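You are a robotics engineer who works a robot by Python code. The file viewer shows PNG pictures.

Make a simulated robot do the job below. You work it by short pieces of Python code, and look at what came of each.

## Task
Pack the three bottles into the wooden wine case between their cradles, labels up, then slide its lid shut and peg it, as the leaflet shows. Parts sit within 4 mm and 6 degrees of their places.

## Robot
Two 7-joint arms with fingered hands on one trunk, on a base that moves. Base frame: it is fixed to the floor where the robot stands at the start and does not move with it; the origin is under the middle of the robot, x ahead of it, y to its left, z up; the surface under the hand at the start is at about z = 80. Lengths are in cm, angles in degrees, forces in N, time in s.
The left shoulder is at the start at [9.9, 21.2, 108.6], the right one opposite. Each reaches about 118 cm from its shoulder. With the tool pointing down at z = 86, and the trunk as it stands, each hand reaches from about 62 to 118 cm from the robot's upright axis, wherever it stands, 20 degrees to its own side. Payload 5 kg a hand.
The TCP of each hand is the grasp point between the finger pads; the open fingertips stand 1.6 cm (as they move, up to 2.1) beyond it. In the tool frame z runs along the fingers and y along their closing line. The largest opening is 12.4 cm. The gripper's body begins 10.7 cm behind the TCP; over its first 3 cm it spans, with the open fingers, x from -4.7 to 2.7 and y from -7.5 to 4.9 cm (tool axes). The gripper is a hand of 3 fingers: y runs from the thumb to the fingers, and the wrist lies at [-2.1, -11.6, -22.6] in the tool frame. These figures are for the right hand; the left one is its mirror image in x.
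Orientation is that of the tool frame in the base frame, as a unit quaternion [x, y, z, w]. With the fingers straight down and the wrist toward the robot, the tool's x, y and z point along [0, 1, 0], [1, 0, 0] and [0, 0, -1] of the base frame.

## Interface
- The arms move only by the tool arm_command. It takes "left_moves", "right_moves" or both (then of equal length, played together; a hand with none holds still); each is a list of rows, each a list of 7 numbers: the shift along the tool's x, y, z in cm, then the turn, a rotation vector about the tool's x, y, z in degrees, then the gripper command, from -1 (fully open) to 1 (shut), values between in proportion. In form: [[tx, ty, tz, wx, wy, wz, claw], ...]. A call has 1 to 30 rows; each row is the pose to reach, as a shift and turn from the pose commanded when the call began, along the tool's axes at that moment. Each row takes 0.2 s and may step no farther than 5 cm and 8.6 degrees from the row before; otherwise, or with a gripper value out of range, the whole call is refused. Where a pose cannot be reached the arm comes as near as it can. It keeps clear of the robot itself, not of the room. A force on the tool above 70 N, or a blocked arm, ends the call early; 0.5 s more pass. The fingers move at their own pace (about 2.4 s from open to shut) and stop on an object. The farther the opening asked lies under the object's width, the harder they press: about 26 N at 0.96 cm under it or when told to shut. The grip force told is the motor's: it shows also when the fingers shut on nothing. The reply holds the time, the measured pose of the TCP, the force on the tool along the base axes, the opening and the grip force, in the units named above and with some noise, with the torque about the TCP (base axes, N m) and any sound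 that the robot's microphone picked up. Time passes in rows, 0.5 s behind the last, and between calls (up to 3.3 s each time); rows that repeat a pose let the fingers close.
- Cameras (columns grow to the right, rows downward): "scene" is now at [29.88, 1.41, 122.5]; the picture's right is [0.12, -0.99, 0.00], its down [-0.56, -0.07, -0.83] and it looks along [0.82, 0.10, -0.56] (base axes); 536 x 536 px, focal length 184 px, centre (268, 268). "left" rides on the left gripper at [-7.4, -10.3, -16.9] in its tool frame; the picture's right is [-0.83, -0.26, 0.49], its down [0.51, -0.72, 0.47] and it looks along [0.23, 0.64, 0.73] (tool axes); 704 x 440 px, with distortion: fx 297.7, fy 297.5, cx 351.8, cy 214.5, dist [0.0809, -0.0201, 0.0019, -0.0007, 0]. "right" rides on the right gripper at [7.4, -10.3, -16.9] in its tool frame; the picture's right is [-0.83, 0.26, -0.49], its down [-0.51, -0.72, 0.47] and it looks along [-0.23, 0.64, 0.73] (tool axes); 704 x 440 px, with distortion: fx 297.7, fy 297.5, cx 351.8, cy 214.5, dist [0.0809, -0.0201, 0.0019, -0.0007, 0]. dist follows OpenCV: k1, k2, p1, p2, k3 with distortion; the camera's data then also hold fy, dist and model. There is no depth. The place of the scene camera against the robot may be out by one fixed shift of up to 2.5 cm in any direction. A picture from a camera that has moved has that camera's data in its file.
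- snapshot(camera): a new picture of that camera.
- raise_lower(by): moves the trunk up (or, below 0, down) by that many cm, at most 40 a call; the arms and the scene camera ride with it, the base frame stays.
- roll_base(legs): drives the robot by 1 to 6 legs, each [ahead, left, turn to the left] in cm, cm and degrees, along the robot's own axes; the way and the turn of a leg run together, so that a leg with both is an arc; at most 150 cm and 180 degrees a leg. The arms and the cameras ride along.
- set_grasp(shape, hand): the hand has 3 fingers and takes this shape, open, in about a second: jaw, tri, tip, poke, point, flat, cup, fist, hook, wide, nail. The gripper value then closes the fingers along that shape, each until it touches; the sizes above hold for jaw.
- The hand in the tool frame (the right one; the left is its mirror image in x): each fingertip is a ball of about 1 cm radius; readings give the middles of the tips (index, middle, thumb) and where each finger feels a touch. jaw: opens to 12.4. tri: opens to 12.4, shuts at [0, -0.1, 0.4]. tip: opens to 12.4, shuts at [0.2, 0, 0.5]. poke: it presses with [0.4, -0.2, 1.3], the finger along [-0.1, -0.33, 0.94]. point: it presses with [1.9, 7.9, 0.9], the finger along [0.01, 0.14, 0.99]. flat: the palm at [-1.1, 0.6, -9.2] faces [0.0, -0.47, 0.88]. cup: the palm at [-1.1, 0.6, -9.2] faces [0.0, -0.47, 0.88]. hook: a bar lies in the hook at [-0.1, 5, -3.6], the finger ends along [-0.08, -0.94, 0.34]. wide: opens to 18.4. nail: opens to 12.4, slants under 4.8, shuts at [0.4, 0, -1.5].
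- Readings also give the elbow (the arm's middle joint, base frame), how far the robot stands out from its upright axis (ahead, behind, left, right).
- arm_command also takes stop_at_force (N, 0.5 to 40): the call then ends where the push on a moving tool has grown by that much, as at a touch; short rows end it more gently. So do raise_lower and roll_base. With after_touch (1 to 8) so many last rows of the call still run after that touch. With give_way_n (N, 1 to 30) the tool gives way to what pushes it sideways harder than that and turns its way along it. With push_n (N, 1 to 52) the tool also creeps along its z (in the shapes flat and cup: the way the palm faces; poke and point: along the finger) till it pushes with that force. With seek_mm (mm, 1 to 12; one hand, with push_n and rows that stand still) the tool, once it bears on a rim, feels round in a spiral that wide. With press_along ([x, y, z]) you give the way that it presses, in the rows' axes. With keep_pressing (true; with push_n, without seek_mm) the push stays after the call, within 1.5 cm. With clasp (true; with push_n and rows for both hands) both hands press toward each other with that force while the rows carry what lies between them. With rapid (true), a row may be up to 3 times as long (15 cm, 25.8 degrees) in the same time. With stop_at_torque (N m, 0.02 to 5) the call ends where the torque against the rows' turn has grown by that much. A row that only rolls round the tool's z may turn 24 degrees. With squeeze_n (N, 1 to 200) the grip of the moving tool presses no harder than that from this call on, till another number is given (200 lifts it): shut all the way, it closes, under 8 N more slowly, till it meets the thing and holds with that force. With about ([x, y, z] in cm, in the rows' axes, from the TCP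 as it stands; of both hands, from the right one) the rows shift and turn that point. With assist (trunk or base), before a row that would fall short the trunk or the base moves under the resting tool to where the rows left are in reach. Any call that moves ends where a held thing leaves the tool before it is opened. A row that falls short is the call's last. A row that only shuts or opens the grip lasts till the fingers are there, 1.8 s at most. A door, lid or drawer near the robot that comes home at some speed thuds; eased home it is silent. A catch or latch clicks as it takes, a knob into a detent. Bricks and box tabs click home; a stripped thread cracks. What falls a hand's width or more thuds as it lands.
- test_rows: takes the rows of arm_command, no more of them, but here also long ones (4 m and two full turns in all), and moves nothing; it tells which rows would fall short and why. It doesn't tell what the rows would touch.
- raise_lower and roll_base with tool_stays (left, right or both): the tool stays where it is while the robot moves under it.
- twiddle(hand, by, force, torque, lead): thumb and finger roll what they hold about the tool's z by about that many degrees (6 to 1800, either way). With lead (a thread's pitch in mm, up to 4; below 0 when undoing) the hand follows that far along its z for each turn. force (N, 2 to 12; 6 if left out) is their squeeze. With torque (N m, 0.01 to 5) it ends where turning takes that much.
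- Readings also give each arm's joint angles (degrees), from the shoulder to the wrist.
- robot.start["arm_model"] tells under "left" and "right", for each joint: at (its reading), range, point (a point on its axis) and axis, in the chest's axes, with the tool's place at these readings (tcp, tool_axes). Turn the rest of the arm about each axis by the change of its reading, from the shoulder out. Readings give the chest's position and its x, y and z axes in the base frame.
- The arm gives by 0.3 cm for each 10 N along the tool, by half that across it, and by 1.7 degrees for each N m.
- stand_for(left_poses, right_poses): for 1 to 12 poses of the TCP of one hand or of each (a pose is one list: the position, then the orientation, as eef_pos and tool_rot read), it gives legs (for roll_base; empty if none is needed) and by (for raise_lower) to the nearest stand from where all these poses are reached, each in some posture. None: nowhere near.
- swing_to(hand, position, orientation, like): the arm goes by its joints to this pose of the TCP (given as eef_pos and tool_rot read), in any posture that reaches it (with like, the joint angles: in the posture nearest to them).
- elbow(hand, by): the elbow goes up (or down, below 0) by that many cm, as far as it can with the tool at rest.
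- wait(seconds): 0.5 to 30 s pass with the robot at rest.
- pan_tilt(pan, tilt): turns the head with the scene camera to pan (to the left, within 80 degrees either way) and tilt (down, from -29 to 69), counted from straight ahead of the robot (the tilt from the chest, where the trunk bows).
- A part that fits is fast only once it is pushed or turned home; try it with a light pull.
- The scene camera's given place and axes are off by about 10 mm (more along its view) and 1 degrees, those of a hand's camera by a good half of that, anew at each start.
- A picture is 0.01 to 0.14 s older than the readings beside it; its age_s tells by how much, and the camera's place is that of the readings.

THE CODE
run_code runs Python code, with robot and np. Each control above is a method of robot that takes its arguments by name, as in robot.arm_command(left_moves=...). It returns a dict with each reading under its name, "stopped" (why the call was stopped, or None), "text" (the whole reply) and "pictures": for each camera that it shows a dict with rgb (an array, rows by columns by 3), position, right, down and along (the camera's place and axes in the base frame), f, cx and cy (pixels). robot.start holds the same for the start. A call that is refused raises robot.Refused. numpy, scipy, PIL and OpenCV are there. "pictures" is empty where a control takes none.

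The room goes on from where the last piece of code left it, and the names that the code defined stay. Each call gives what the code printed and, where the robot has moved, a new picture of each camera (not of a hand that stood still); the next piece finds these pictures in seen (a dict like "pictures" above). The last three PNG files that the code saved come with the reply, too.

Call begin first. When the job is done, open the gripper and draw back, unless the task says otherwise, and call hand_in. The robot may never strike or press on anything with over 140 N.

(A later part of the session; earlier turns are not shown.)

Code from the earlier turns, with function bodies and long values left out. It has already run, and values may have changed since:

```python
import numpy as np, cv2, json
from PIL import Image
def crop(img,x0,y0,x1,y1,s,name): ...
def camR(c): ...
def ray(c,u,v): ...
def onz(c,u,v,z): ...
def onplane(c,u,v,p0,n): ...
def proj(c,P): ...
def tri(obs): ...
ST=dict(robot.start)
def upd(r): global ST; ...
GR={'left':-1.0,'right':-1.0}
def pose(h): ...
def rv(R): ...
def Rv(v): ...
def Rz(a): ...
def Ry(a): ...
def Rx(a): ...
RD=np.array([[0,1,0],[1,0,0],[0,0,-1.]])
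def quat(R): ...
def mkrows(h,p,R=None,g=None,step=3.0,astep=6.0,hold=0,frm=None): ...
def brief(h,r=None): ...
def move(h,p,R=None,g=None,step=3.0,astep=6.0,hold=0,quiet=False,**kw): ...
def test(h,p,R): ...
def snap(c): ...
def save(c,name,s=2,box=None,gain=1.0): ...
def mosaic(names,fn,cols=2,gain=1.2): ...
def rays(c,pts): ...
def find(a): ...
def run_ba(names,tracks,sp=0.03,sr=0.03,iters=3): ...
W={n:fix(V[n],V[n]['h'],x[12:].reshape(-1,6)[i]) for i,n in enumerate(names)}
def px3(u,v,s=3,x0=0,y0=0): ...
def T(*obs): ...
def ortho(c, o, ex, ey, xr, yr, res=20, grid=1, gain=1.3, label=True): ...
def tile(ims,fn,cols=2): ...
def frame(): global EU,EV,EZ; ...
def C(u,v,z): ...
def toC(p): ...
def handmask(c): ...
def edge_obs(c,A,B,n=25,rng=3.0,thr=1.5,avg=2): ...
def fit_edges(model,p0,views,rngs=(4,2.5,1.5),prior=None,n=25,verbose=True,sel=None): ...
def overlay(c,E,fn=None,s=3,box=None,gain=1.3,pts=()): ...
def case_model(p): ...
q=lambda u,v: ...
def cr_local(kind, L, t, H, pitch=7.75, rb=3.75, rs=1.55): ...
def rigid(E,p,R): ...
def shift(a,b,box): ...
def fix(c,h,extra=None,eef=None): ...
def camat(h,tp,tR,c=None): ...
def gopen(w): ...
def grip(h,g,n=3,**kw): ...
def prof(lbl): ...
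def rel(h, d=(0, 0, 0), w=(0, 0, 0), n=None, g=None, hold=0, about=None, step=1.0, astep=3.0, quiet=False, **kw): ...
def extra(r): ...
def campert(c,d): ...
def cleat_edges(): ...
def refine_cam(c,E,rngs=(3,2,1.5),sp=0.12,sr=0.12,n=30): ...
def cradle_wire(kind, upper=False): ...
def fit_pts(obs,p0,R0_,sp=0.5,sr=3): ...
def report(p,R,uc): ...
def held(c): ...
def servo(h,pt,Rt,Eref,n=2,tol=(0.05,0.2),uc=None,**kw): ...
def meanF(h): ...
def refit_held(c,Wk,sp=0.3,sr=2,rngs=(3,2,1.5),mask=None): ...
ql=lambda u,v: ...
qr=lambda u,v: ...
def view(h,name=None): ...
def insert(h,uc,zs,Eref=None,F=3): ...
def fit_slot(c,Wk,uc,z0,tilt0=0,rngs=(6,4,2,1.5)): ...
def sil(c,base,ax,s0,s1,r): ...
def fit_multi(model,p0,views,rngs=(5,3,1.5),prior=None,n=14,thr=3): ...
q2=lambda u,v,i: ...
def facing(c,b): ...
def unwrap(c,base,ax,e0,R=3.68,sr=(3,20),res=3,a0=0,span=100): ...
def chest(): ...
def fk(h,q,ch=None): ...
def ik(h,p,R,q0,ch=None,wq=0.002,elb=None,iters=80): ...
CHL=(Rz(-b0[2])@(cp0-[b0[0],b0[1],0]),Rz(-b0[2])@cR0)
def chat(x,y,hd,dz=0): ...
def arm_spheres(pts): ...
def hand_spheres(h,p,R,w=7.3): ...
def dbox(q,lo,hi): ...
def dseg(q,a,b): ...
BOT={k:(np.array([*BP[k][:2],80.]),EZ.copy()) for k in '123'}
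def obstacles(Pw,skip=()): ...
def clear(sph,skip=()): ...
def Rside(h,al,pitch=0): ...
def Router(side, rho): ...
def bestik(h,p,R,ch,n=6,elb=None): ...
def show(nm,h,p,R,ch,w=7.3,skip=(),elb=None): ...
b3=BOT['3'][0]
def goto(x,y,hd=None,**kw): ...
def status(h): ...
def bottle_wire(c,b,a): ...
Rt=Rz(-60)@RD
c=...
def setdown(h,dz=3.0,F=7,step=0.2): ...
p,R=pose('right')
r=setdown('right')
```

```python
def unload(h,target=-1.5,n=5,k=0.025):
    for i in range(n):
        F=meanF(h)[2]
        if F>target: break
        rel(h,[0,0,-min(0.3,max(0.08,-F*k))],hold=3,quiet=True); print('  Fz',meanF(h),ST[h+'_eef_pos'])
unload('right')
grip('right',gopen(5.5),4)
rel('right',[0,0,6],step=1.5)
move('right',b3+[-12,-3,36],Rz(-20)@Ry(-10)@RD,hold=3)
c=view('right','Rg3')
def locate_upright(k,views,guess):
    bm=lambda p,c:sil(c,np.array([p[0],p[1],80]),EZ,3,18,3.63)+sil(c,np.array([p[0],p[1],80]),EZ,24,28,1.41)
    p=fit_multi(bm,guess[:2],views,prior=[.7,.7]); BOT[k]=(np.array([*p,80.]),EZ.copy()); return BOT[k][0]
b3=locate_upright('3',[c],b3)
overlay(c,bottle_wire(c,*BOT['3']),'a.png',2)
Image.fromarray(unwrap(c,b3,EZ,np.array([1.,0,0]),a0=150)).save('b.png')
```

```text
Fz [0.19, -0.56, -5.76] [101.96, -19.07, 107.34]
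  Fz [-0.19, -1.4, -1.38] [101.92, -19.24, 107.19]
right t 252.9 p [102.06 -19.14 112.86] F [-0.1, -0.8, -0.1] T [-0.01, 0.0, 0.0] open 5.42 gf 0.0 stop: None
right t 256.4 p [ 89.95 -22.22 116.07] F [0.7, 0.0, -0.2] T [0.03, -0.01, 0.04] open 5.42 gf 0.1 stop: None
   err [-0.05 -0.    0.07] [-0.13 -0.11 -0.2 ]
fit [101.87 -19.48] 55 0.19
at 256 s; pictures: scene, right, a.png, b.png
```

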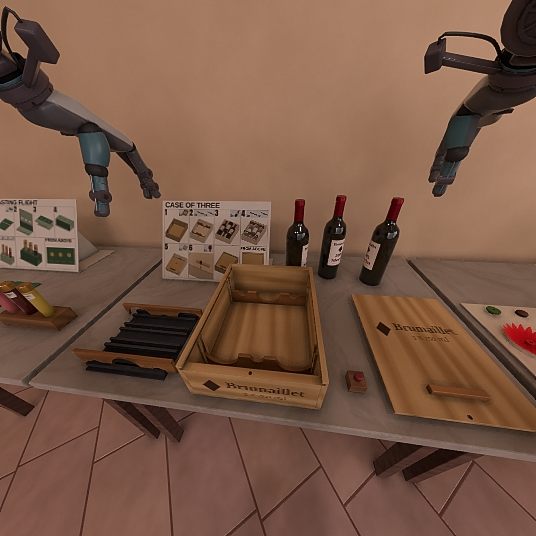

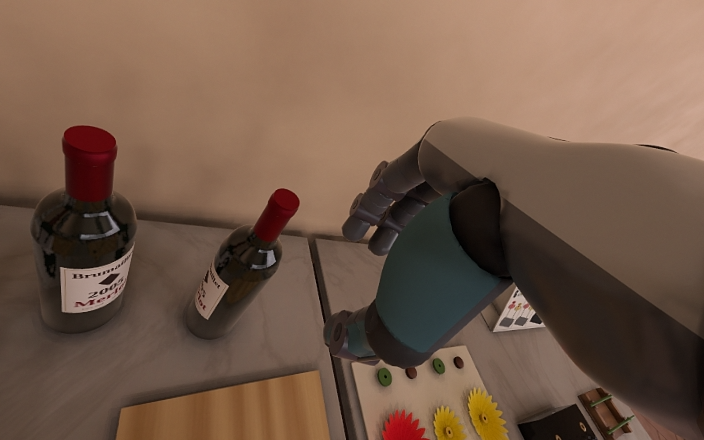

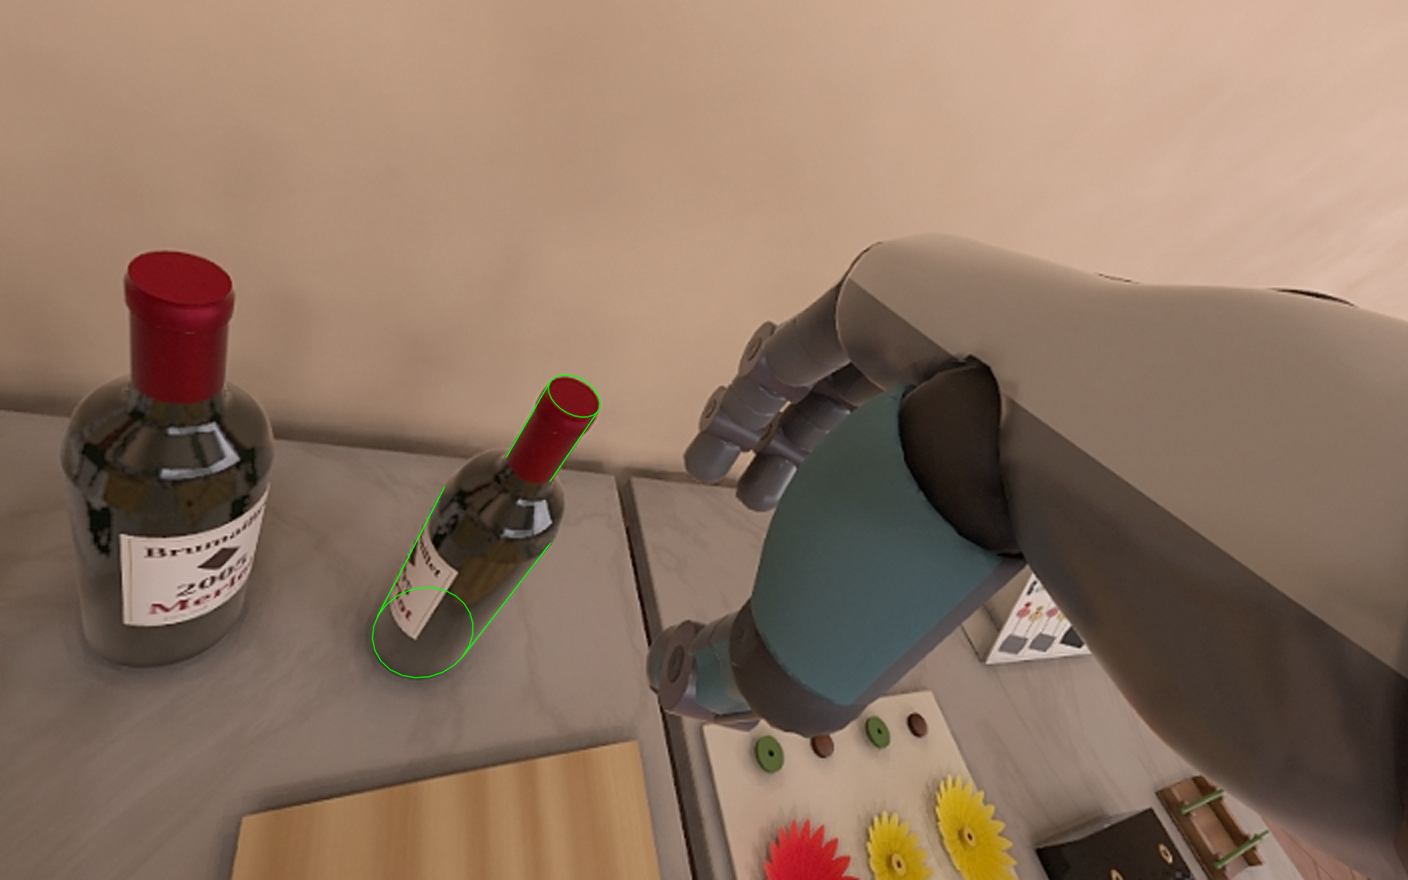

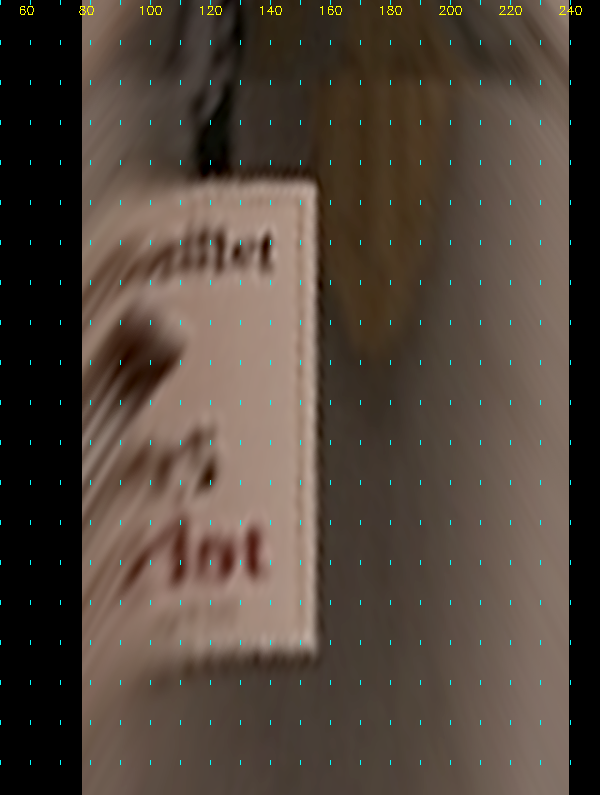

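```python
def simpath(h,q,way,ch,elb=None,verbose=True,w=7.3,skip=()):
    p0,R0_,_,_=fk(h,q,ch); out=[]
    for p1,R1 in way:
        wv=rv(R0_.T@R1); n=int(max(2,np.linalg.norm(p1-p0)/5,np.linalg.norm(wv)/10)); worst=99; we=0; cw=(99,)
        for i in range(1,n+1):
            q,e,m,pts=ik(h,p0+(p1-p0)*i/n,R0_@Rv(wv*i/n),q,ch,elb=elb,iters=25); worst=min(worst,m); we=max(we,e); cw=min(cw,clear(arm_spheres(pts),skip))
        if verbose: print('   q',np.round(q),'min margin %.0f err %.2f'%(worst,we),'armclr',float(cw[0]),cw[1:],'elbow',np.round(pts[3]))
        p0,R0_=p1,R1
    return q
Ro=Router(1,44); pfin=C(13.5,8,85.2)-1.25*Ro[:,2]
for base in[(-10,0,9),(-20,15,9),(-22,25,0)]:
  for al in(50,):
    ch=chat(*base); print(base,al)
    q,e,m,pts=ik('right',b3+[0,0,12],Rside('right',al),[128,59,-118,80,-26,-55,-148],ch,elb=112); print('   side',np.round(q),e,m,clear(arm_spheres(pts)))
    simpath('right',q,[(b3+[-5,-3,32],Rside('right',al)),(np.array([72,-15,112.]),Rz(110)@Ro),(C(13.5,4,105),Ro),(pfin,Ro)],ch,elb=112,skip=('b3',))
```

```text
(-10, 0, 9) 50
   side [ 128.   47. -121.   71.  -44.  -32. -120.] 0.006769433767999382 25.94537907080999 (np.float64(1.67), 'lid', 7)
   q [ 141.   59. -112.   86.  -12.  -23. -158.] min margin 14 err 0.00 armclr 6.66 ('lid', 7) elbow [ 35. -54. 116.]
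   q [ 148.   35.  -96.   65.  -75.  111. -169.] min margin 3 err 0.00 armclr 22.99 ('lidh', 5) elbow [ 44. -38. 125.]
   q [130.  25. -72.  87. -84. 104. -26.] min margin 4 err 0.02 armclr 23.15 ('b1', 8) elbow [ 49. -30. 114.]
   q [129.  26. -93.  91. -84.  81. -25.] min margin 18 err 0.01 armclr 11.04 ('caseR', 5) elbow [ 49. -30. 112.]
(-20, 15, 9) 50
   side [ 118.   34. -123.   23. -103.  -27.  -47.] 0.0018290142557521789 21.21865338310574 (np.float64(1.15), 'lidh', 5)
   q [ 135.   52. -110.   53. -117.   -8.  -51.] min margin 27 err 0.00 armclr 6.02 ('lidh', 5) elbow [ 29. -35. 114.]
   q [ 146.   19. -147.    2. -164. -115.  -34.] min margin 0 err 28.88 armclr 21.97 ('lidh', 5) elbow [ 38. -11. 123.]
   q [ 170.   14. -147.   73. -164.  -75.   95.] min margin 0 err 28.95 armclr 17.6 ('b1', 8) elbow [ 29.  -9. 140.]
   q [ 170.   10. -147.   88. -164.  -50.   90.] min margin 0 err 34.98 armclr 20.67 ('caseL', 8) elbow [ 29.  -6. 141.]
(-22, 25, 0) 50
   side [ 116.   20. -128.    6. -117.  -26.  -26.] 5.692299376606139 4.130079840532886 (np.float64(2.43), 'peg', 5)
   q [ 129.   26. -128.    9. -139.  -31.   -5.] min margin 7 err 0.83 armclr 7.85 ('lidh', 5) elbow [ 32. -15. 110.]
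   q [ 146.   15. -147.    2. -164. -111.  -40.] min margin 0 err 29.20 armclr 19.52 ('lidh', 5) elbow [ 32.  -7. 123.]
   q [ 140.   -0. -147.    2. -164. -115.   81.] min margin 0 err 28.00 armclr 19.68 ('b1', 8) elbow [ 35.   6. 118.]
   q [ 126.   -2. -147.    2. -164. -109.   77.] min margin 0 err 24.50 armclr 7.72 ('b1', 7) elbow [ 35.   8. 107.]
at 256 s; pictures: none, as the robot has not moved
```

```python
def top_pick(h,b,yaw,lift=1.5):
    Rt=Rz(yaw)@RD
    move(h,b+[0,0,34],Rt,g=gopen(5.0),quiet=True)
    r=move(h,b+[0,0,27.3]-0.15*Rt[:,1],Rt,step=0.8,hold=2,stop_at_force=4)
    assert not r['stopped']
    r=grip(h,1,7,squeeze_n=200); brief(h,r); print(ST.get(h+'_touch'))
    r=rel(h,[0,0,lift],step=0.3,hold=4); print(meanF(h))
    assert not r['stopped'] and meanF(h)[2]<-10
def top_place(h,dz=3):
    setdown(h,dz); unload(h); grip(h,gopen(5.5),4); rel(h,[0,0,6],step=1.5)
top_pick('right',b3,-30)
r=rel('right',[0,0,0],[0,0,85],astep=5,hold=3)
top_place('right')
move('right',b3+[-14,-6,32],Rz(-10)@Ry(-25)@RD,hold=3)
c=view('right','Rg4'); b3=locate_upright('3',[c],b3)
overlay(c,bottle_wire(c,*BOT['3']),'a.png',2)
Image.fromarray(unwrap(c,b3,EZ,np.array([1.,0,0]),a0=180)).save('b.png')
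```

```text
right t 261.4 p [101.56 -19.37 107.33] F [0.5, -0.6, -0.3] T [0.01, 0.03, 0.0] open 5.03 gf 0.0 stop: None
   err [-0.18  0.04  0.03] [-0.1  -0.06  0.26]
right t 264.1 p [101.55 -19.37 107.32] F [0.4, 1.2, -0.2] T [0.0, -0.03, -0.02] open 2.12 gf 18.2 stop: None
[[0.91, 1.33, 0.32], [-0.82, 1.27, 0.38], [0.07, -1.23, 0.28]]
right t 266.9 p [101.72 -19.39 108.91] F [-0.5, -0.4, -12.1] T [-0.04, 0.01, 0.01] open 1.75 gf 26.4 stop: None
[-0.06, -0.14, -11.9]
right t 271.1 p [101.57 -19.42 108.87] F [0.2, -0.1, -12.0] T [0.01, 0.03, 0.01] open 1.71 gf 25.8 stop: None
right t 273.7 p [101.65 -19.31 107.41] F [0.0, -0.8, -7.9] T [0.03, 0.05, 0.0] open 1.72 gf 26.1 stop: stopped in row 10 (right hand): the force on the tool changed by as much as was asked; the commanded pose now lies on the row's line, as far along as the tool got
  after set down [-0.17, -0.08, -8.76] [101.63, -19.31, 107.41]
  Fz [0.28, -0.4, -5.87] [101.56, -19.37, 107.43]
  Fz [0.02, -1.03, -2.83] [101.59, -19.34, 107.42]
  Fz [-0.28, -1.1, -0.52] [101.58, -19.39, 107.4]
right t 282.2 p [101.7  -19.24 113.12] F [-0.4, 0.4, 0.8] T [0.05, 0.0, 0.04] open 5.42 gf 0.1 stop: None
right t 285.4 p [ 87.77 -25.55 111.96] F [-0.1, 0.0, 0.0] T [-0.01, -0.02, -0.03] open 5.42 gf 0.0 stop: None
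   err [-0.1  -0.07 -0.04] [-0.14  0.1   0.16]
fit [101.65 -19.67] 56 0.15
at 285 s; pictures: scene, right, a.png, b.png
```

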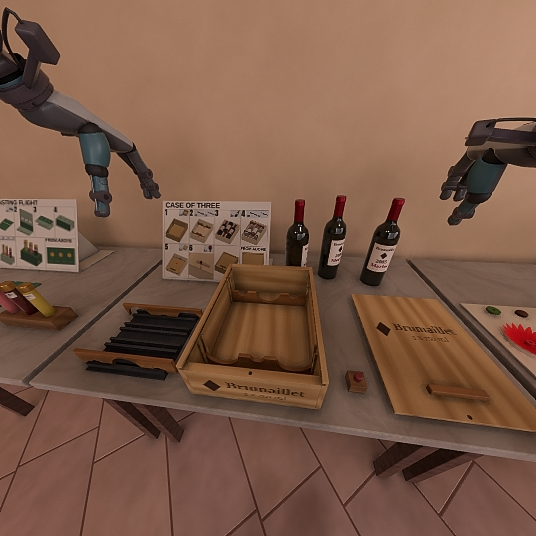

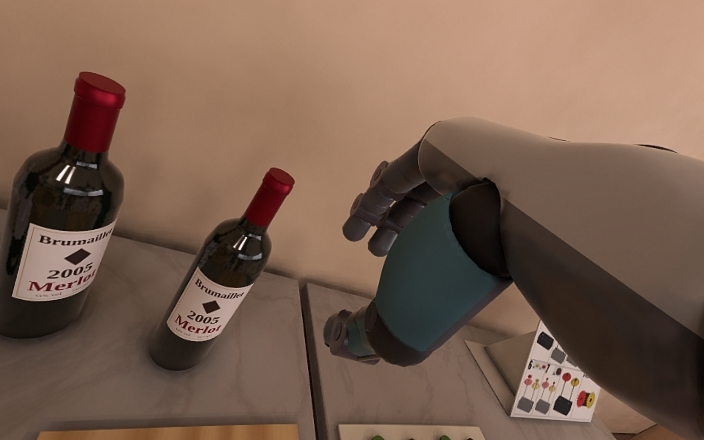

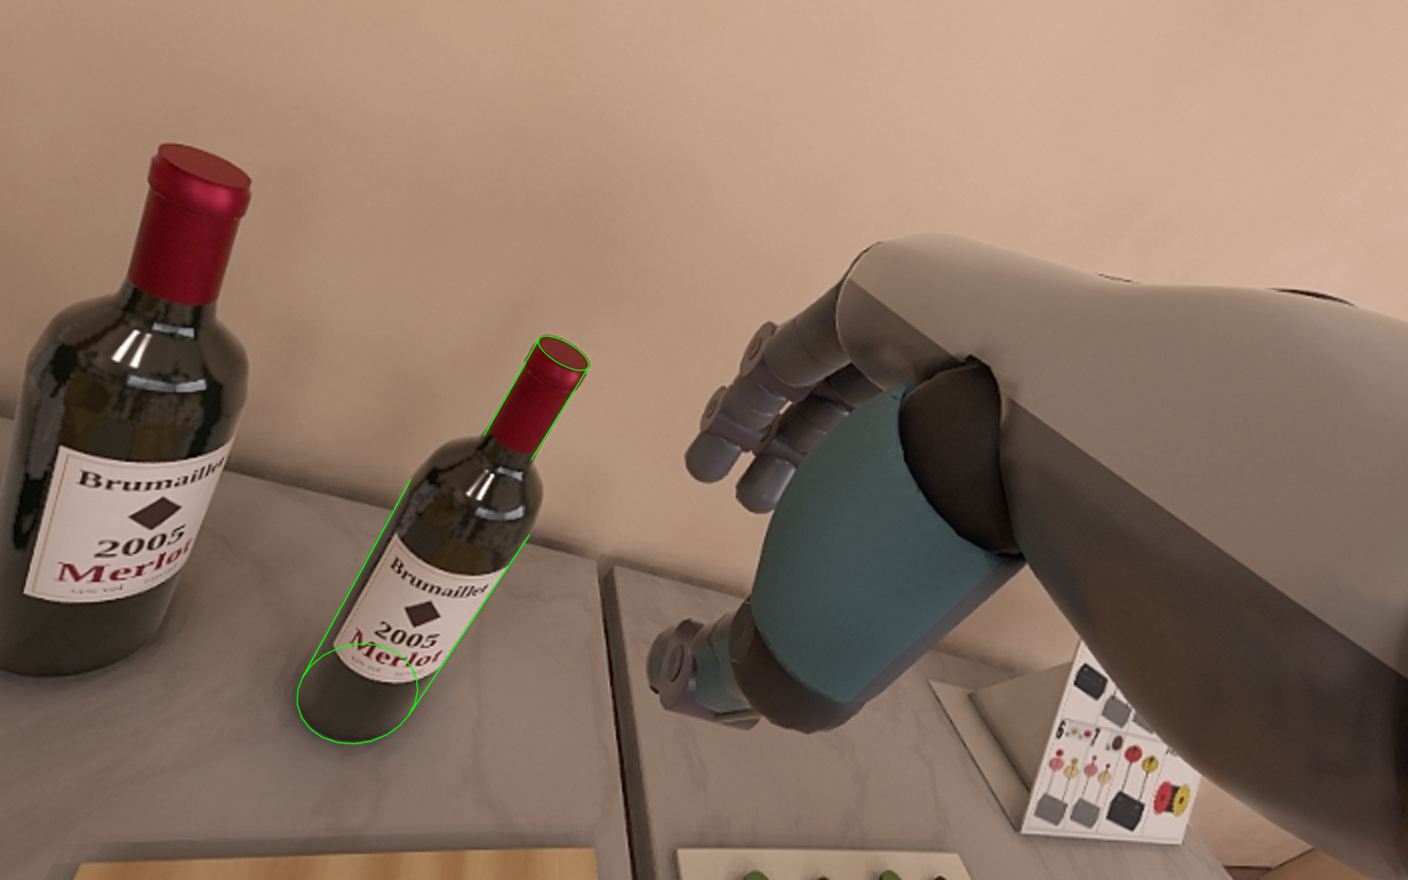

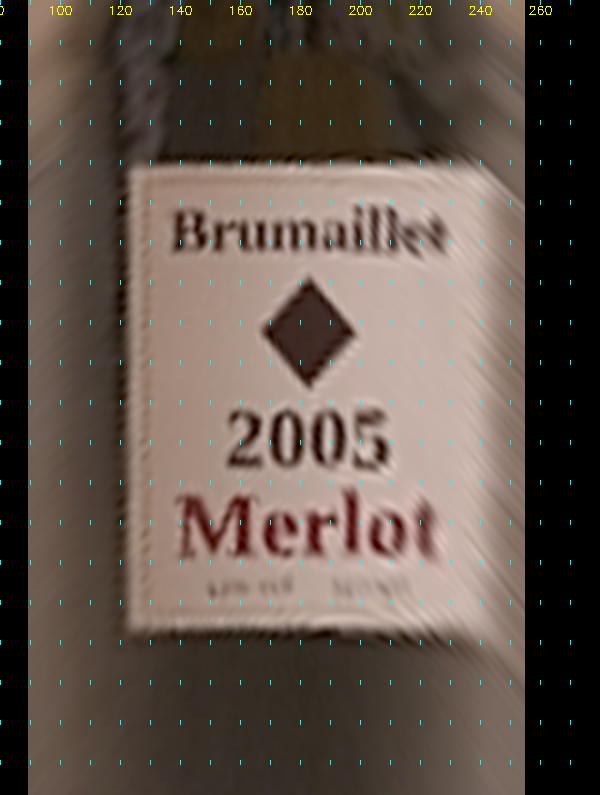

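```python
LAB={'1':276.,'2':227.5,'3':182.7}
move('right',[84,-28,116],Rz(10)@Ry(-25)@RD,g=gopen(10.5))
goto(-4,-4)
AL=LAB['3']-135; Rs=Rside('right',AL)
pre=b3+[0,0,26]-13*Rs[:,2]
def testway(h,way,step=8,astep=15):
    p0,R0_=pose(h); rows=[]; pa,Ra=p0,R0_; wprev=np.zeros(3)
    for p1,R1 in way:
        wv=rv(Ra.T@R1); n=int(max(1,np.ceil(np.linalg.norm(p1-pa)/step),np.ceil(np.linalg.norm(wv)/astep)))
        for i in range(1,n+1):
            w=rv(R0_.T@Ra@Rv(wv*i/n)); a=np.linalg.norm(w)
            if a>1e-6:
                w2=w*(a-360)/a
                if np.linalg.norm(w2-wprev)<np.linalg.norm(w-wprev): w=w2
            wprev=w; rows.append([float(x) for x in list(R0_.T@(pa+(p1-pa)*i/n-p0))+list(w)+[GR[h]]])
        pa,Ra=p1,R1
    print(len(rows),'rows:',robot.test_rows(**{h+'_moves':rows})['text'])
status('right')
testway('right',[(pre,Rs),(pre-[0,0,14],Rs),(b3+[0,0,12],Rs)])
q=simpath('right',ST['right_joint angles'],[(pre,Rs),(pre-[0,0,14],Rs),(b3+[0,0,12],Rs)],chest(),skip=('b3',))
```

```text
right t 286.8 p [ 83.96 -27.93 116.  ] F [0.8, 0.6, -0.1] T [-0.02, 0.02, 0.0] open 10.65 gf 0.1 stop: None
   err [-0.04  0.07  0.  ] [ 0.14 -0.08 -0.08]
base [-3.81, -3.77, 9.2] None
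right q [134.7, 79.5, -70.2, 127.0, 63.1, -69.6, 50.2] elbow [27.75, -67.27, 113.99] arm clr (np.float64(38.25), 'lid', 4)
11 rows: every row is in reach
right fingertips at the last pose, as now bent (base frame): [[106.5, -23.4, 93.3], [106.5, -23.4, 90.9], [97.1, -15.0, 92.1]]
   q [ 69.  58. -23. 104.  14. -31. 139.] min margin 19 err 0.00 armclr 9.16 ('lid', 5) elbow [ 33. -59.  90.]
   q [ 54.  43. -10.  99.  12. -22. 123.] min margin 42 err 0.00 armclr -2.4 ('lid', 5) elbow [ 29. -53.  78.]
   q [ 67.  29. -14.  86.  10. -23. 112.] min margin 51 err 0.00 armclr -7.22 ('lidh', 5) elbow [ 38. -41.  76.]
at 289 s; pictures: scene, right, left
```

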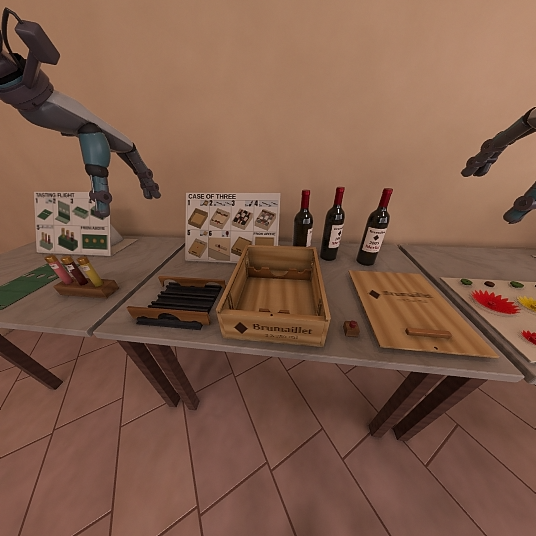

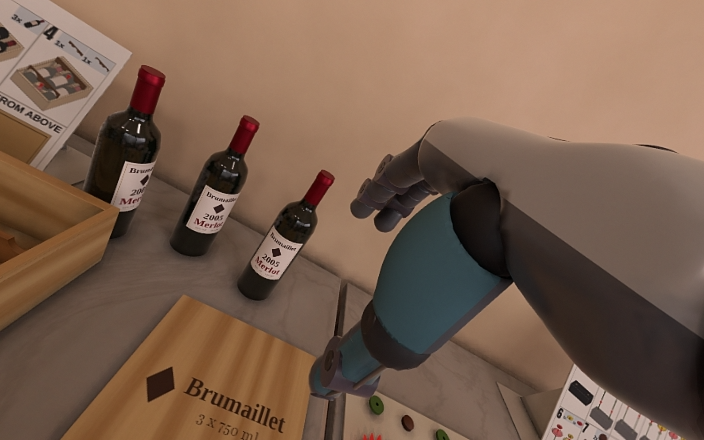

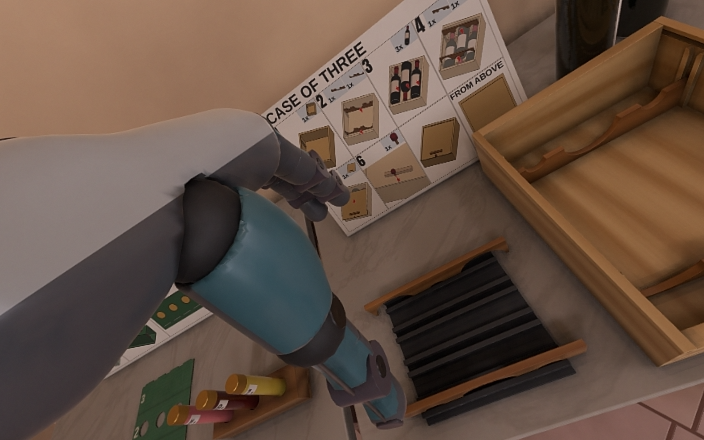

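```python
def ik_elb(h,p,R,q0,ch,ez,iters=60):
    q=np.array(q0,float)
    for it in range(iters):
        pp,RR,pts,axs=fk(h,q,ch); e=np.r_[np.array(p)-pp,rv(R@RR.T)*0.4,ez-pts[3][2]]
        Je=np.zeros(7); Je[:3]=np.cross(axs[:3],pts[3]-pts[:3])[:,2]*np.pi/180
        J=np.vstack([np.cross(axs,pp-pts).T*np.pi/180,axs.T*0.4,Je])
        dq=J.T@np.linalg.solve(J@J.T+1e-4*np.eye(7),e); q=q+dq/max(1,np.abs(dq).max()/10)
        if np.linalg.norm(e)<0.02: break
    return q,np.linalg.norm(e),pts
for base in[(-4,-4,9),(-12,-4,9),(-10,-20,9)]:
    ch=chat(*base); print(base); q=np.array([67,29,-14,86,10,-23,112.])
    for ez in range(85,120,5):
        q,e,pts=ik_elb('right',b3+[0,0,12],Rs,q,ch,ez); cl_=clear(arm_spheres(pts)); print('  ',ez,np.round(q),round(e,2),float(cl_[0]),cl_[1:])
print('final')
for base in[(-4,-4,9),(-12,-4,9),(-20,10,9),(-25,15,0)]:
    ch=chat(*base); print(base); q=np.array([129,26,-93,91,96,-81,155.])
    for ez in (120,112,104,98):
        q,e,pts=ik_elb('right',pfin,Router(1,45),q,ch,ez); cl_=clear(arm_spheres(pts)); print('  ',ez,np.round(q),round(e,2),float(cl_[0]),cl_[1:])
```

```text
(-4, -4, 9)
   85 [ 78.  44. -40.  86. -13. -25. 158.] 0.0 -4.11 ('lidh', 5)
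   90 [ 86.  49. -54.  86. -21. -27. 176.] 0.0 -2.3 ('lidh', 5)
   95 [ 96.  52. -70.  86. -27. -30. 191.] 0.0 -0.63 ('lidh', 5)
   100 [107.  54. -87.  86. -30. -34. 203.] 0.0 0.93 ('lidh', 5)
   105 [ 119.   53. -104.   86.  -31.  -37.  214.] 0.0 1.66 ('lid', 7)
   110 [ 129.   50. -121.   86.  -32.  -41.  224.] 0.0 1.66 ('lid', 7)
   115 [ 138.   45. -136.   86.  -31.  -46.  235.] 0.0 1.66 ('lid', 7)
(-12, -4, 9)
   85 [ 84.  35. -36.  69.  -5. -16. 143.] 0.01 -4.49 ('lidh', 5)
   90 [ 91.  40. -53.  69. -22. -18. 173.] 0.0 -2.86 ('lidh', 5)
   95 [100.  44. -71.  69. -31. -22. 195.] 0.02 -1.19 ('lidh', 5)
   100 [110.  45. -88.  69. -35. -26. 211.] 0.0 0.42 ('lidh', 5)
   105 [ 120.   44. -106.   69.  -36.  -30.  224.] 0.0 1.66 ('lid', 7)
   110 [ 129.   41. -124.   69.  -35.  -35.  236.] 0.0 1.66 ('lid', 7)
   115 [ 137.   35. -143.   69.  -33.  -40.  249.] 0.0 1.66 ('lid', 7)
(-10, -20, 9)
   85 [ 88.  27. -47.  72. -21. -28. 160.] 0.01 -3.65 ('lidh', 5)
   90 [ 95.  32. -62.  72. -24. -32. 176.] 0.0 -1.78 ('lidh', 5)
   95 [104.  34. -77.  72. -25. -35. 189.] 0.0 -0.15 ('lidh', 5)
   100 [112.  35. -92.  72. -24. -38. 201.] 0.0 1.34 ('lidh', 5)
   105 [ 120.   34. -107.   72.  -23.  -41.  212.] 0.0 1.66 ('lid', 7)
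   110 [ 128.   31. -122.   72.  -21.  -44.  223.] 0.0 1.66 ('lid', 7)
   115 [ 136.   25. -138.   72.  -17.  -47.  235.] 0.0 1.66 ('lid', 7)
final
(-4, -4, 9)
   120 [ 140.   22. -108.   97.  105.  -69.  161.] 0.0 13.33 ('caseF', 8)
   112 [129.  24. -93.  97.  95. -80. 163.] 0.0 11.0 ('caseR', 5)
   104 [117.  23. -79.  97.  86. -91. 164.] 0.0 8.44 ('caseR', 5)
   98 [ 109.   21.  -68.   97.   79. -100.  162.] 0.01 6.09 ('caseR', 4)
(-12, -4, 9)
   120 [ 140.   18. -111.   84.  110.  -69.  150.] 0.0 13.33 ('caseF', 8)
   112 [129.  21. -94.  84.  97. -80. 153.] 0.0 11.0 ('caseR', 5)
   104 [117.  20. -77.  84.  85. -92. 153.] 0.0 8.42 ('caseR', 4)
   98 [ 109.   17.  -65.   84.   76. -101.  152.] 0.0 5.59 ('caseR', 4)
(-20, 10, 9)
   120 [ 141.   28. -115.   80.  113.  -70.  135.] 0.0 13.33 ('caseF', 8)
   112 [129.  31. -95.  80.  99. -81. 138.] 0.0 11.09 ('caseR', 5)
   104 [117.  30. -75.  80.  86. -93. 139.] 0.0 8.09 ('caseR', 4)
   98 [ 108.   27.  -60.   80.   75. -102.  137.] 0.0 5.42 ('caseR', 4)
(-25, 15, 0)
   120 [ 140.   14. -119.   62.  122.  -71.  120.] 0.0 13.34 ('caseF', 8)
   112 [129.  17. -96.  62. 101. -83. 125.] 0.0 11.48 ('caseR', 5)
   104 [117.  16. -73.  62.  82. -95. 126.] 0.0 8.74 ('caseR', 4)
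   98 [ 109.   12.  -54.   62.   66. -104.  123.] 0.0 6.43 ('caseR', 4)
at 289 s; pictures: none, as the robot has not moved
```

```python
def simswing(h,q1,extra_sph=None,w=10,skip=()):
    q0=np.array(ST[h+'_joint angles']); worst=(99,); zmin=999
    for s in np.linspace(0,1,21):
        p,R,pts,_=fk(h,q0+(q1-q0)*s); sph=arm_spheres(pts)+hand_spheres(h,p,R,w)+([(p+R@a,r) for a,r in extra_sph] if extra_sph else [])
        worst=min(worst,clear(sph,skip)+(round(s,2),)); zmin=min(zmin,p[2])
    print('swing clearance',worst,'tcp zmin',round(zmin,1))
    return worst[0]
def swing(h,p,R,like):
    r=upd(robot.swing_to(hand=h,position=[float(a) for a in p],orientation=quat(R),like=[float(a) for a in like])); brief(h,r); status(h)
    p1,R1=pose(h); print('   err',p1-p,rv(R1@R.T)); return r
p1=b3+[0,0,28]-18*Rs[:,2]
q1,e,pts=ik_elb('right',p1,Rs,[119,53,-104,86,149,37,34],chest(),116); print(np.round(q1),e)
if simswing('right',q1)>8: r=swing('right',p1,Rs,q1)
```

```text
[ 155.   75. -131.  108.  159.   31.   27.] 0.0059431990579875554
swing clearance (np.float64(10.51), 'b3', 19, np.float64(0.85)) tcp zmin 108.0
right t 292.6 p [ 89.53 -33.02 108.06] F [0.0, 0.4, -1.3] T [0.0, 0.0, 0.01] open 10.66 gf 0.0 stop: None
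right q [88.5, 76.0, -53.8, 107.8, -2.0, -27.3, 173.7] elbow [28.82, -66.28, 104.09] arm clr (np.float64(16.57), 'lid', 5)
   err [-0.   -0.04  0.06] [ 0.18 -0.01  0.03]
at 293 s; pictures: scene, right
```

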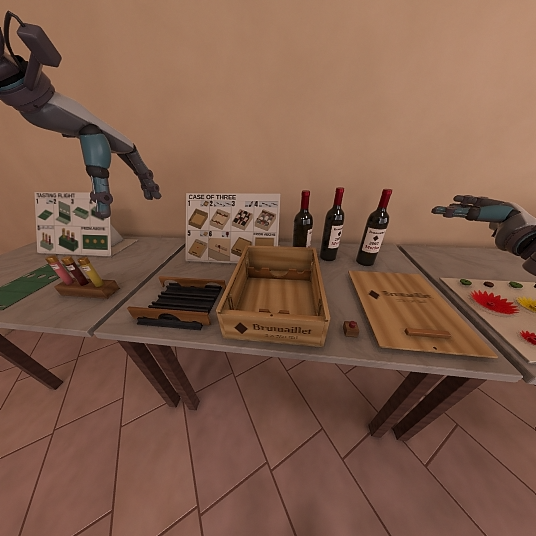

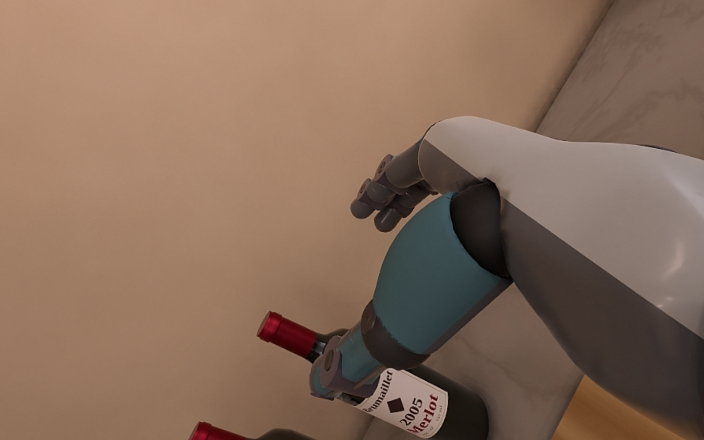

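```python
r=upd(robot.raise_lower(by=23)); print(r['text'])
cp0,cR0=chest(); b0=np.array(ST['robot x, y, heading']); CHL_low=CHL
CHL=(Rz(-b0[2])@(cp0-[b0[0],b0[1],0]),Rz(-b0[2])@cR0); print(CHL_low[0],CHL[0])
for base in[(0,-4,9),(6,-4,9),(12,-4,9),(6,-15,9)]:
    ch=chat(*base); print(base); q=np.array([67,29,-14,86,10,-23,112.])
    for ez in range(95,120,5):
        q,e,pts=ik_elb('right',b3+[0,0,12],Rs,q,ch,ez); cl_=clear(arm_spheres(pts)); print('  ',ez,np.round(q),round(e,2),float(cl_[0]),cl_[1:])
```

```text
time_s: 296.0
left_eef_pos: [56.89, 42.2, 136.81]
left_tool_rot: [0.65, 0.76, 0.0, -0.001]
left_force: [-0.4, 0.0, 0.4]
left_ft_torque: [0.03, 0.02, 0.02]
left_opening: 12.01
left_grip_force: 0.1
left_shape: tri
left_fingertips: [[-1.23, 7.1, 0.43], [1.22, 7.23, 0.52], [-0.03, -7.3, 0.22]]
left_joint angles: [95.4, 60.6, -44.8, 107.8, 70.8, -98.8, 36.9]
left_elbow: [15.54, 61.64, 132.73]
right_eef_pos: [89.78, -32.86, 130.6]
right_tool_rot: [0.645, 0.287, 0.647, -0.286]
right_force: [0.3, 0.6, -0.9]
right_ft_torque: [0.04, 0.0, 0.01]
right_opening: 10.66
right_grip_force: 0.0
right_shape: tri
right_fingertips: [[1.18, 6.18, 0.51], [-1.19, 6.17, 0.55], [-0.01, -6.36, 0.41]]
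right_joint angles: [47.6, 49.2, -12.2, 98.2, 27.9, -31.0, 115.1]
right_elbow: [28.38, -56.13, 109.72]
trunk travel left (down, up): [-52.8, 3.5]
robot x, y, heading: [-3.82, -3.77, 9.2]
stands out: [93.3, 26.0, 71.0, 65.9]
chest position: [-2.21, -3.46, 134.96]
chest axes: [[0.9547, 0.1513, -0.2561], [-0.1565, 0.9877, 0.0001], [0.253, 0.04, 0.9666]]
head pan, tilt: [6.7, 34.1]
[  7.91   0.04 110.87] [  1.64   0.05 134.96]
(0, -4, 9)
   95 [ 44.   8.   7.  58. -77.  12. 170.] 0.02 -1.3 ('lidh', 5)
   100 [ 49.  27. -32.  58.  77.  12.  52.] 0.0 0.3 ('lidh', 5)
   105 [ 57.  34. -55.  58.  97.  23.  50.] 0.0 1.66 ('lid', 7)
   110 [ 66.  37. -77.  58. 109.  32.  55.] 0.02 1.66 ('lid', 7)
   115 [ 77.  38. -99.  58. 119.  40.  61.] 0.0 1.66 ('lid', 7)
(6, -4, 9)
   95 [ 37.  24. -19.  71. -84.  -7. 203.] 0.02 -1.28 ('lidh', 5)
   100 [ 43.  34. -39.  71. -77. -19. 212.] 0.01 0.31 ('lidh', 5)
   105 [ 52.  40. -57.  71. -70. -28. 219.] 0.0 1.66 ('lid', 7)
   110 [ 62.  44. -76.  71. -64. -37. 226.] 0.0 1.66 ('lid', 7)
   115 [ 74.  44. -97.  71. -57. -44. 232.] 0.0 1.66 ('lid', 7)
(12, -4, 9)
   95 [ 31.  30. -23.  82. -68. -14. 192.] 0.0 -1.29 ('lidh', 5)
   100 [ 38.  39. -40.  82. -68. -24. 205.] 0.0 0.46 ('lidh', 5)
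   105 [ 47.  45. -57.  82. -65. -33. 213.] 0.0 1.66 ('lid', 7)
   110 [ 58.  49. -75.  82. -61. -41. 220.] 0.0 1.66 ('lid', 7)
   115 [ 70.  49. -95.  82. -56. -49. 227.] 0.0 1.66 ('lid', 7)
(6, -15, 9)
   95 [ 41.  20. -28.  71. -71. -16. 190.] 0.01 -1.28 ('lidh', 5)
   100 [ 49.  29. -48.  71. -66. -27. 202.] 0.01 0.63 ('lidh', 5)
   105 [ 58.  34. -66.  71. -60. -36. 211.] 0.0 1.66 ('lid', 7)
   110 [ 68.  36. -85.  71. -54. -44. 218.] 0.0 1.66 ('lid', 7)
   115 [  78.   36. -103.   71.  -47.  -50.  226.] 0.0 1.66 ('lid', 7)
at 296 s; pictures: scene, right, left
```

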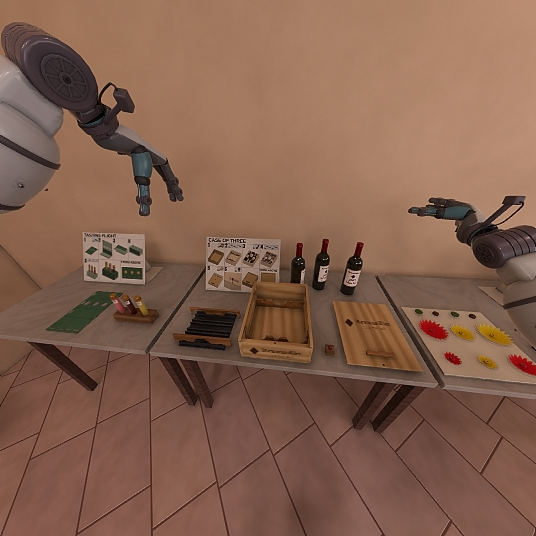

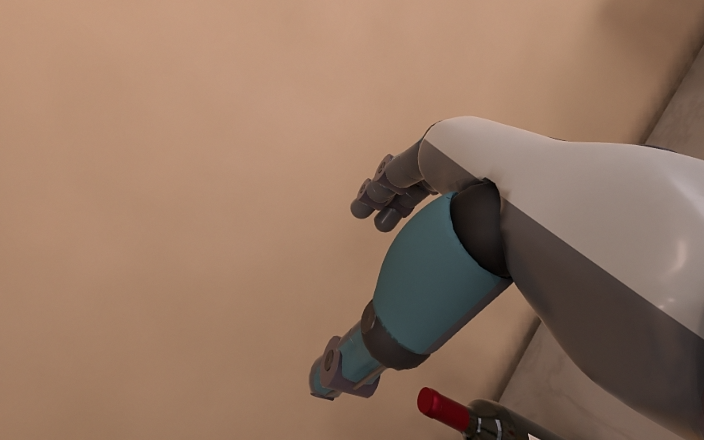

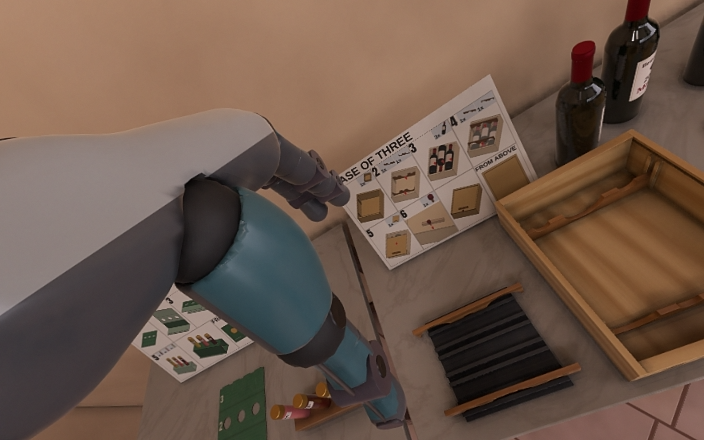

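```python
goto(-1,-4)
p1=b3+[0,0,21]-13*Rs[:,2]
q1,e,pts=ik_elb('right',p1,Rs,[66,45,-77,75,109,32,55],chest(),118); print(np.round(q1),e)
if simswing('right',q1)>4: r=swing('right',p1,Rs,q1)
```

```text
base [-0.99, -3.74, 9.1] None
[ 68.  58. -81.  82. 122.  35.  47.] 0.0010790690549742849
swing clearance (np.float64(2.38), 'b3', 19, np.float64(0.7)) tcp zmin 101.0
at 297 s; pictures: scene, right, left
```

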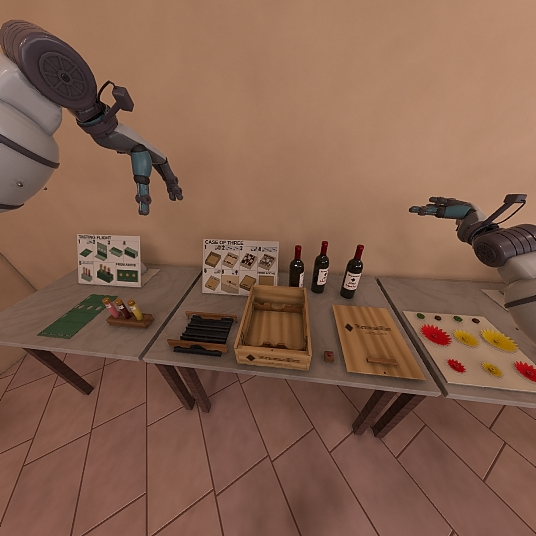

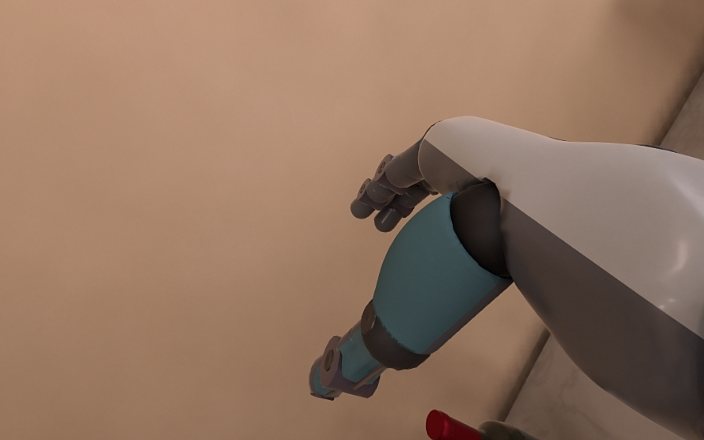

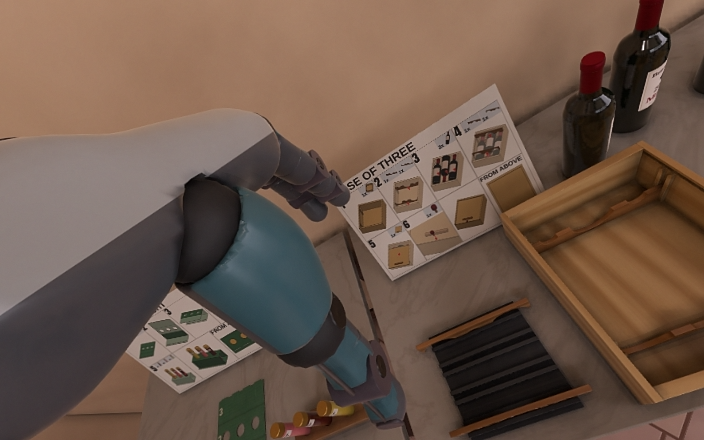

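```python
move('right',b3+[0,0,38]-24*Rs[:,2],Rs); status('right')
p1=b3+[0,0,25]-24*Rs[:,2]
q1,e,pts=ik_elb('right',p1,Rs,[66,45,-77,75,109,32,55],chest(),122); print(np.round(q1),e)
if simswing('right',q1)>7: r=swing('right',p1,Rs,q1)
```

```text
right t 299.1 p [ 85.22 -37.32 118.11] F [-0.7, 0.4, 0.5] T [0.03, 0.05, -0.05] open 10.66 gf 0.0 stop: None
   err [-0.28  0.1   0.11] [ 0.11 -0.04  0.1 ]
right q [25.3, 48.8, -1.1, 103.2, 23.9, -20.4, 116.2] elbow [20.5, -58.35, 104.32] arm clr (np.float64(24.83), 'lid', 5)
[ 60.  71. -73.  94. 119.  33.  49.] 0.007923576894857424
swing clearance (np.float64(10.95), 'b3', 19, np.float64(0.55)) tcp zmin 105.0
right t 302.4 p [ 85.49 -37.44 105.1 ] F [0.1, -0.1, 0.4] T [0.0, -0.02, 0.0] open 10.66 gf 0.1 stop: None
right q [57.5, 70.6, -69.5, 94.2, 119.3, 32.1, 48.1] elbow [26.42, -65.67, 121.23] arm clr (np.float64(15.11), 'lid', 7)
   err [-0.01 -0.02  0.1 ] [-0.01 -0.18 -0.08]
at 302 s; pictures: scene, right
```

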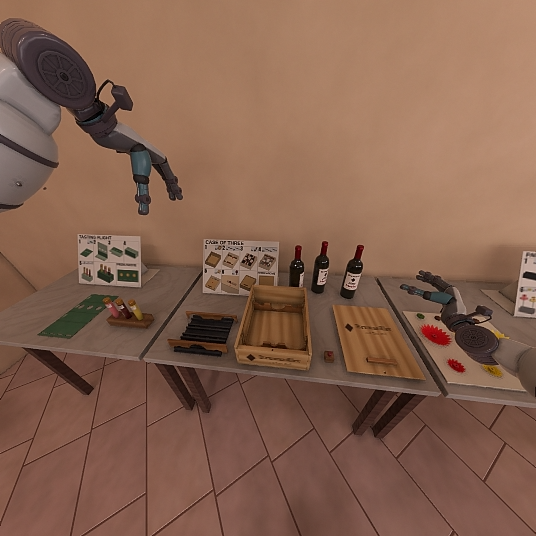

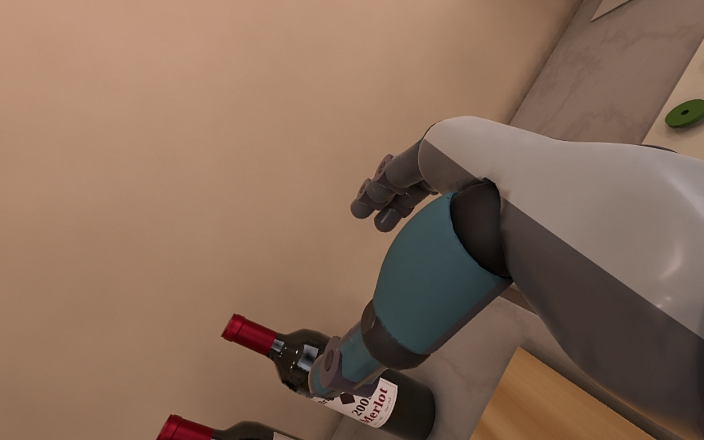

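```python
PITCH=5; Rs=Rside('right',AL,PITCH); print(Rs[:,2])
ah=Rz(AL)[:,0]
move('right',b3+[0,0,19]-13*ah,Rs,step=2); status('right')
c1=view('right','Rh0')
move('right',b3+[0,0,14]-10*ah,Rs,step=1,hold=3,stop_at_force=6); status('right')
c=view('right','Rh1'); b3=locate_upright('3',[c1,c,W['Rg4']],b3)
overlay(c,bottle_wire(c,*BOT['3']),'a.png',2)
Image.fromarray(unwrap(c,b3,EZ,np.array([1.,0,0]),a0=180)).save('b.png')
```

```text
[ 0.67  0.74 -0.09]
right t 304.2 p [ 92.85 -29.07  99.06] F [-0.4, -0.4, -0.2] T [-0.02, -0.01, -0.03] open 10.66 gf 0.0 stop: None
   err [-0.05  0.21  0.06] [0.14 0.3  0.23]
right q [62.7, 57.2, -72.5, 82.5, 127.3, 28.5, 35.2] elbow [33.81, -58.67, 115.96] arm clr (np.float64(9.87), 'lidh', 7)
right t 307.2 p [ 94.95 -27.19  93.8 ] F [-0.1, -0.6, 1.0] T [-0.02, -0.02, -0.03] open 10.66 gf 0.1 stop: None
   err [ 0.03 -0.12 -0.2 ] [ 0.01 -0.03  0.13]
right q [60.4, 50.4, -70.8, 73.7, 118.5, 28.0, 41.1] elbow [35.26, -54.67, 112.25] arm clr (np.float64(5.09), 'lidh', 7)
fit [101.42 -19.64] 137 0.23
at 307 s; pictures: scene, right, a.png, b.png
```

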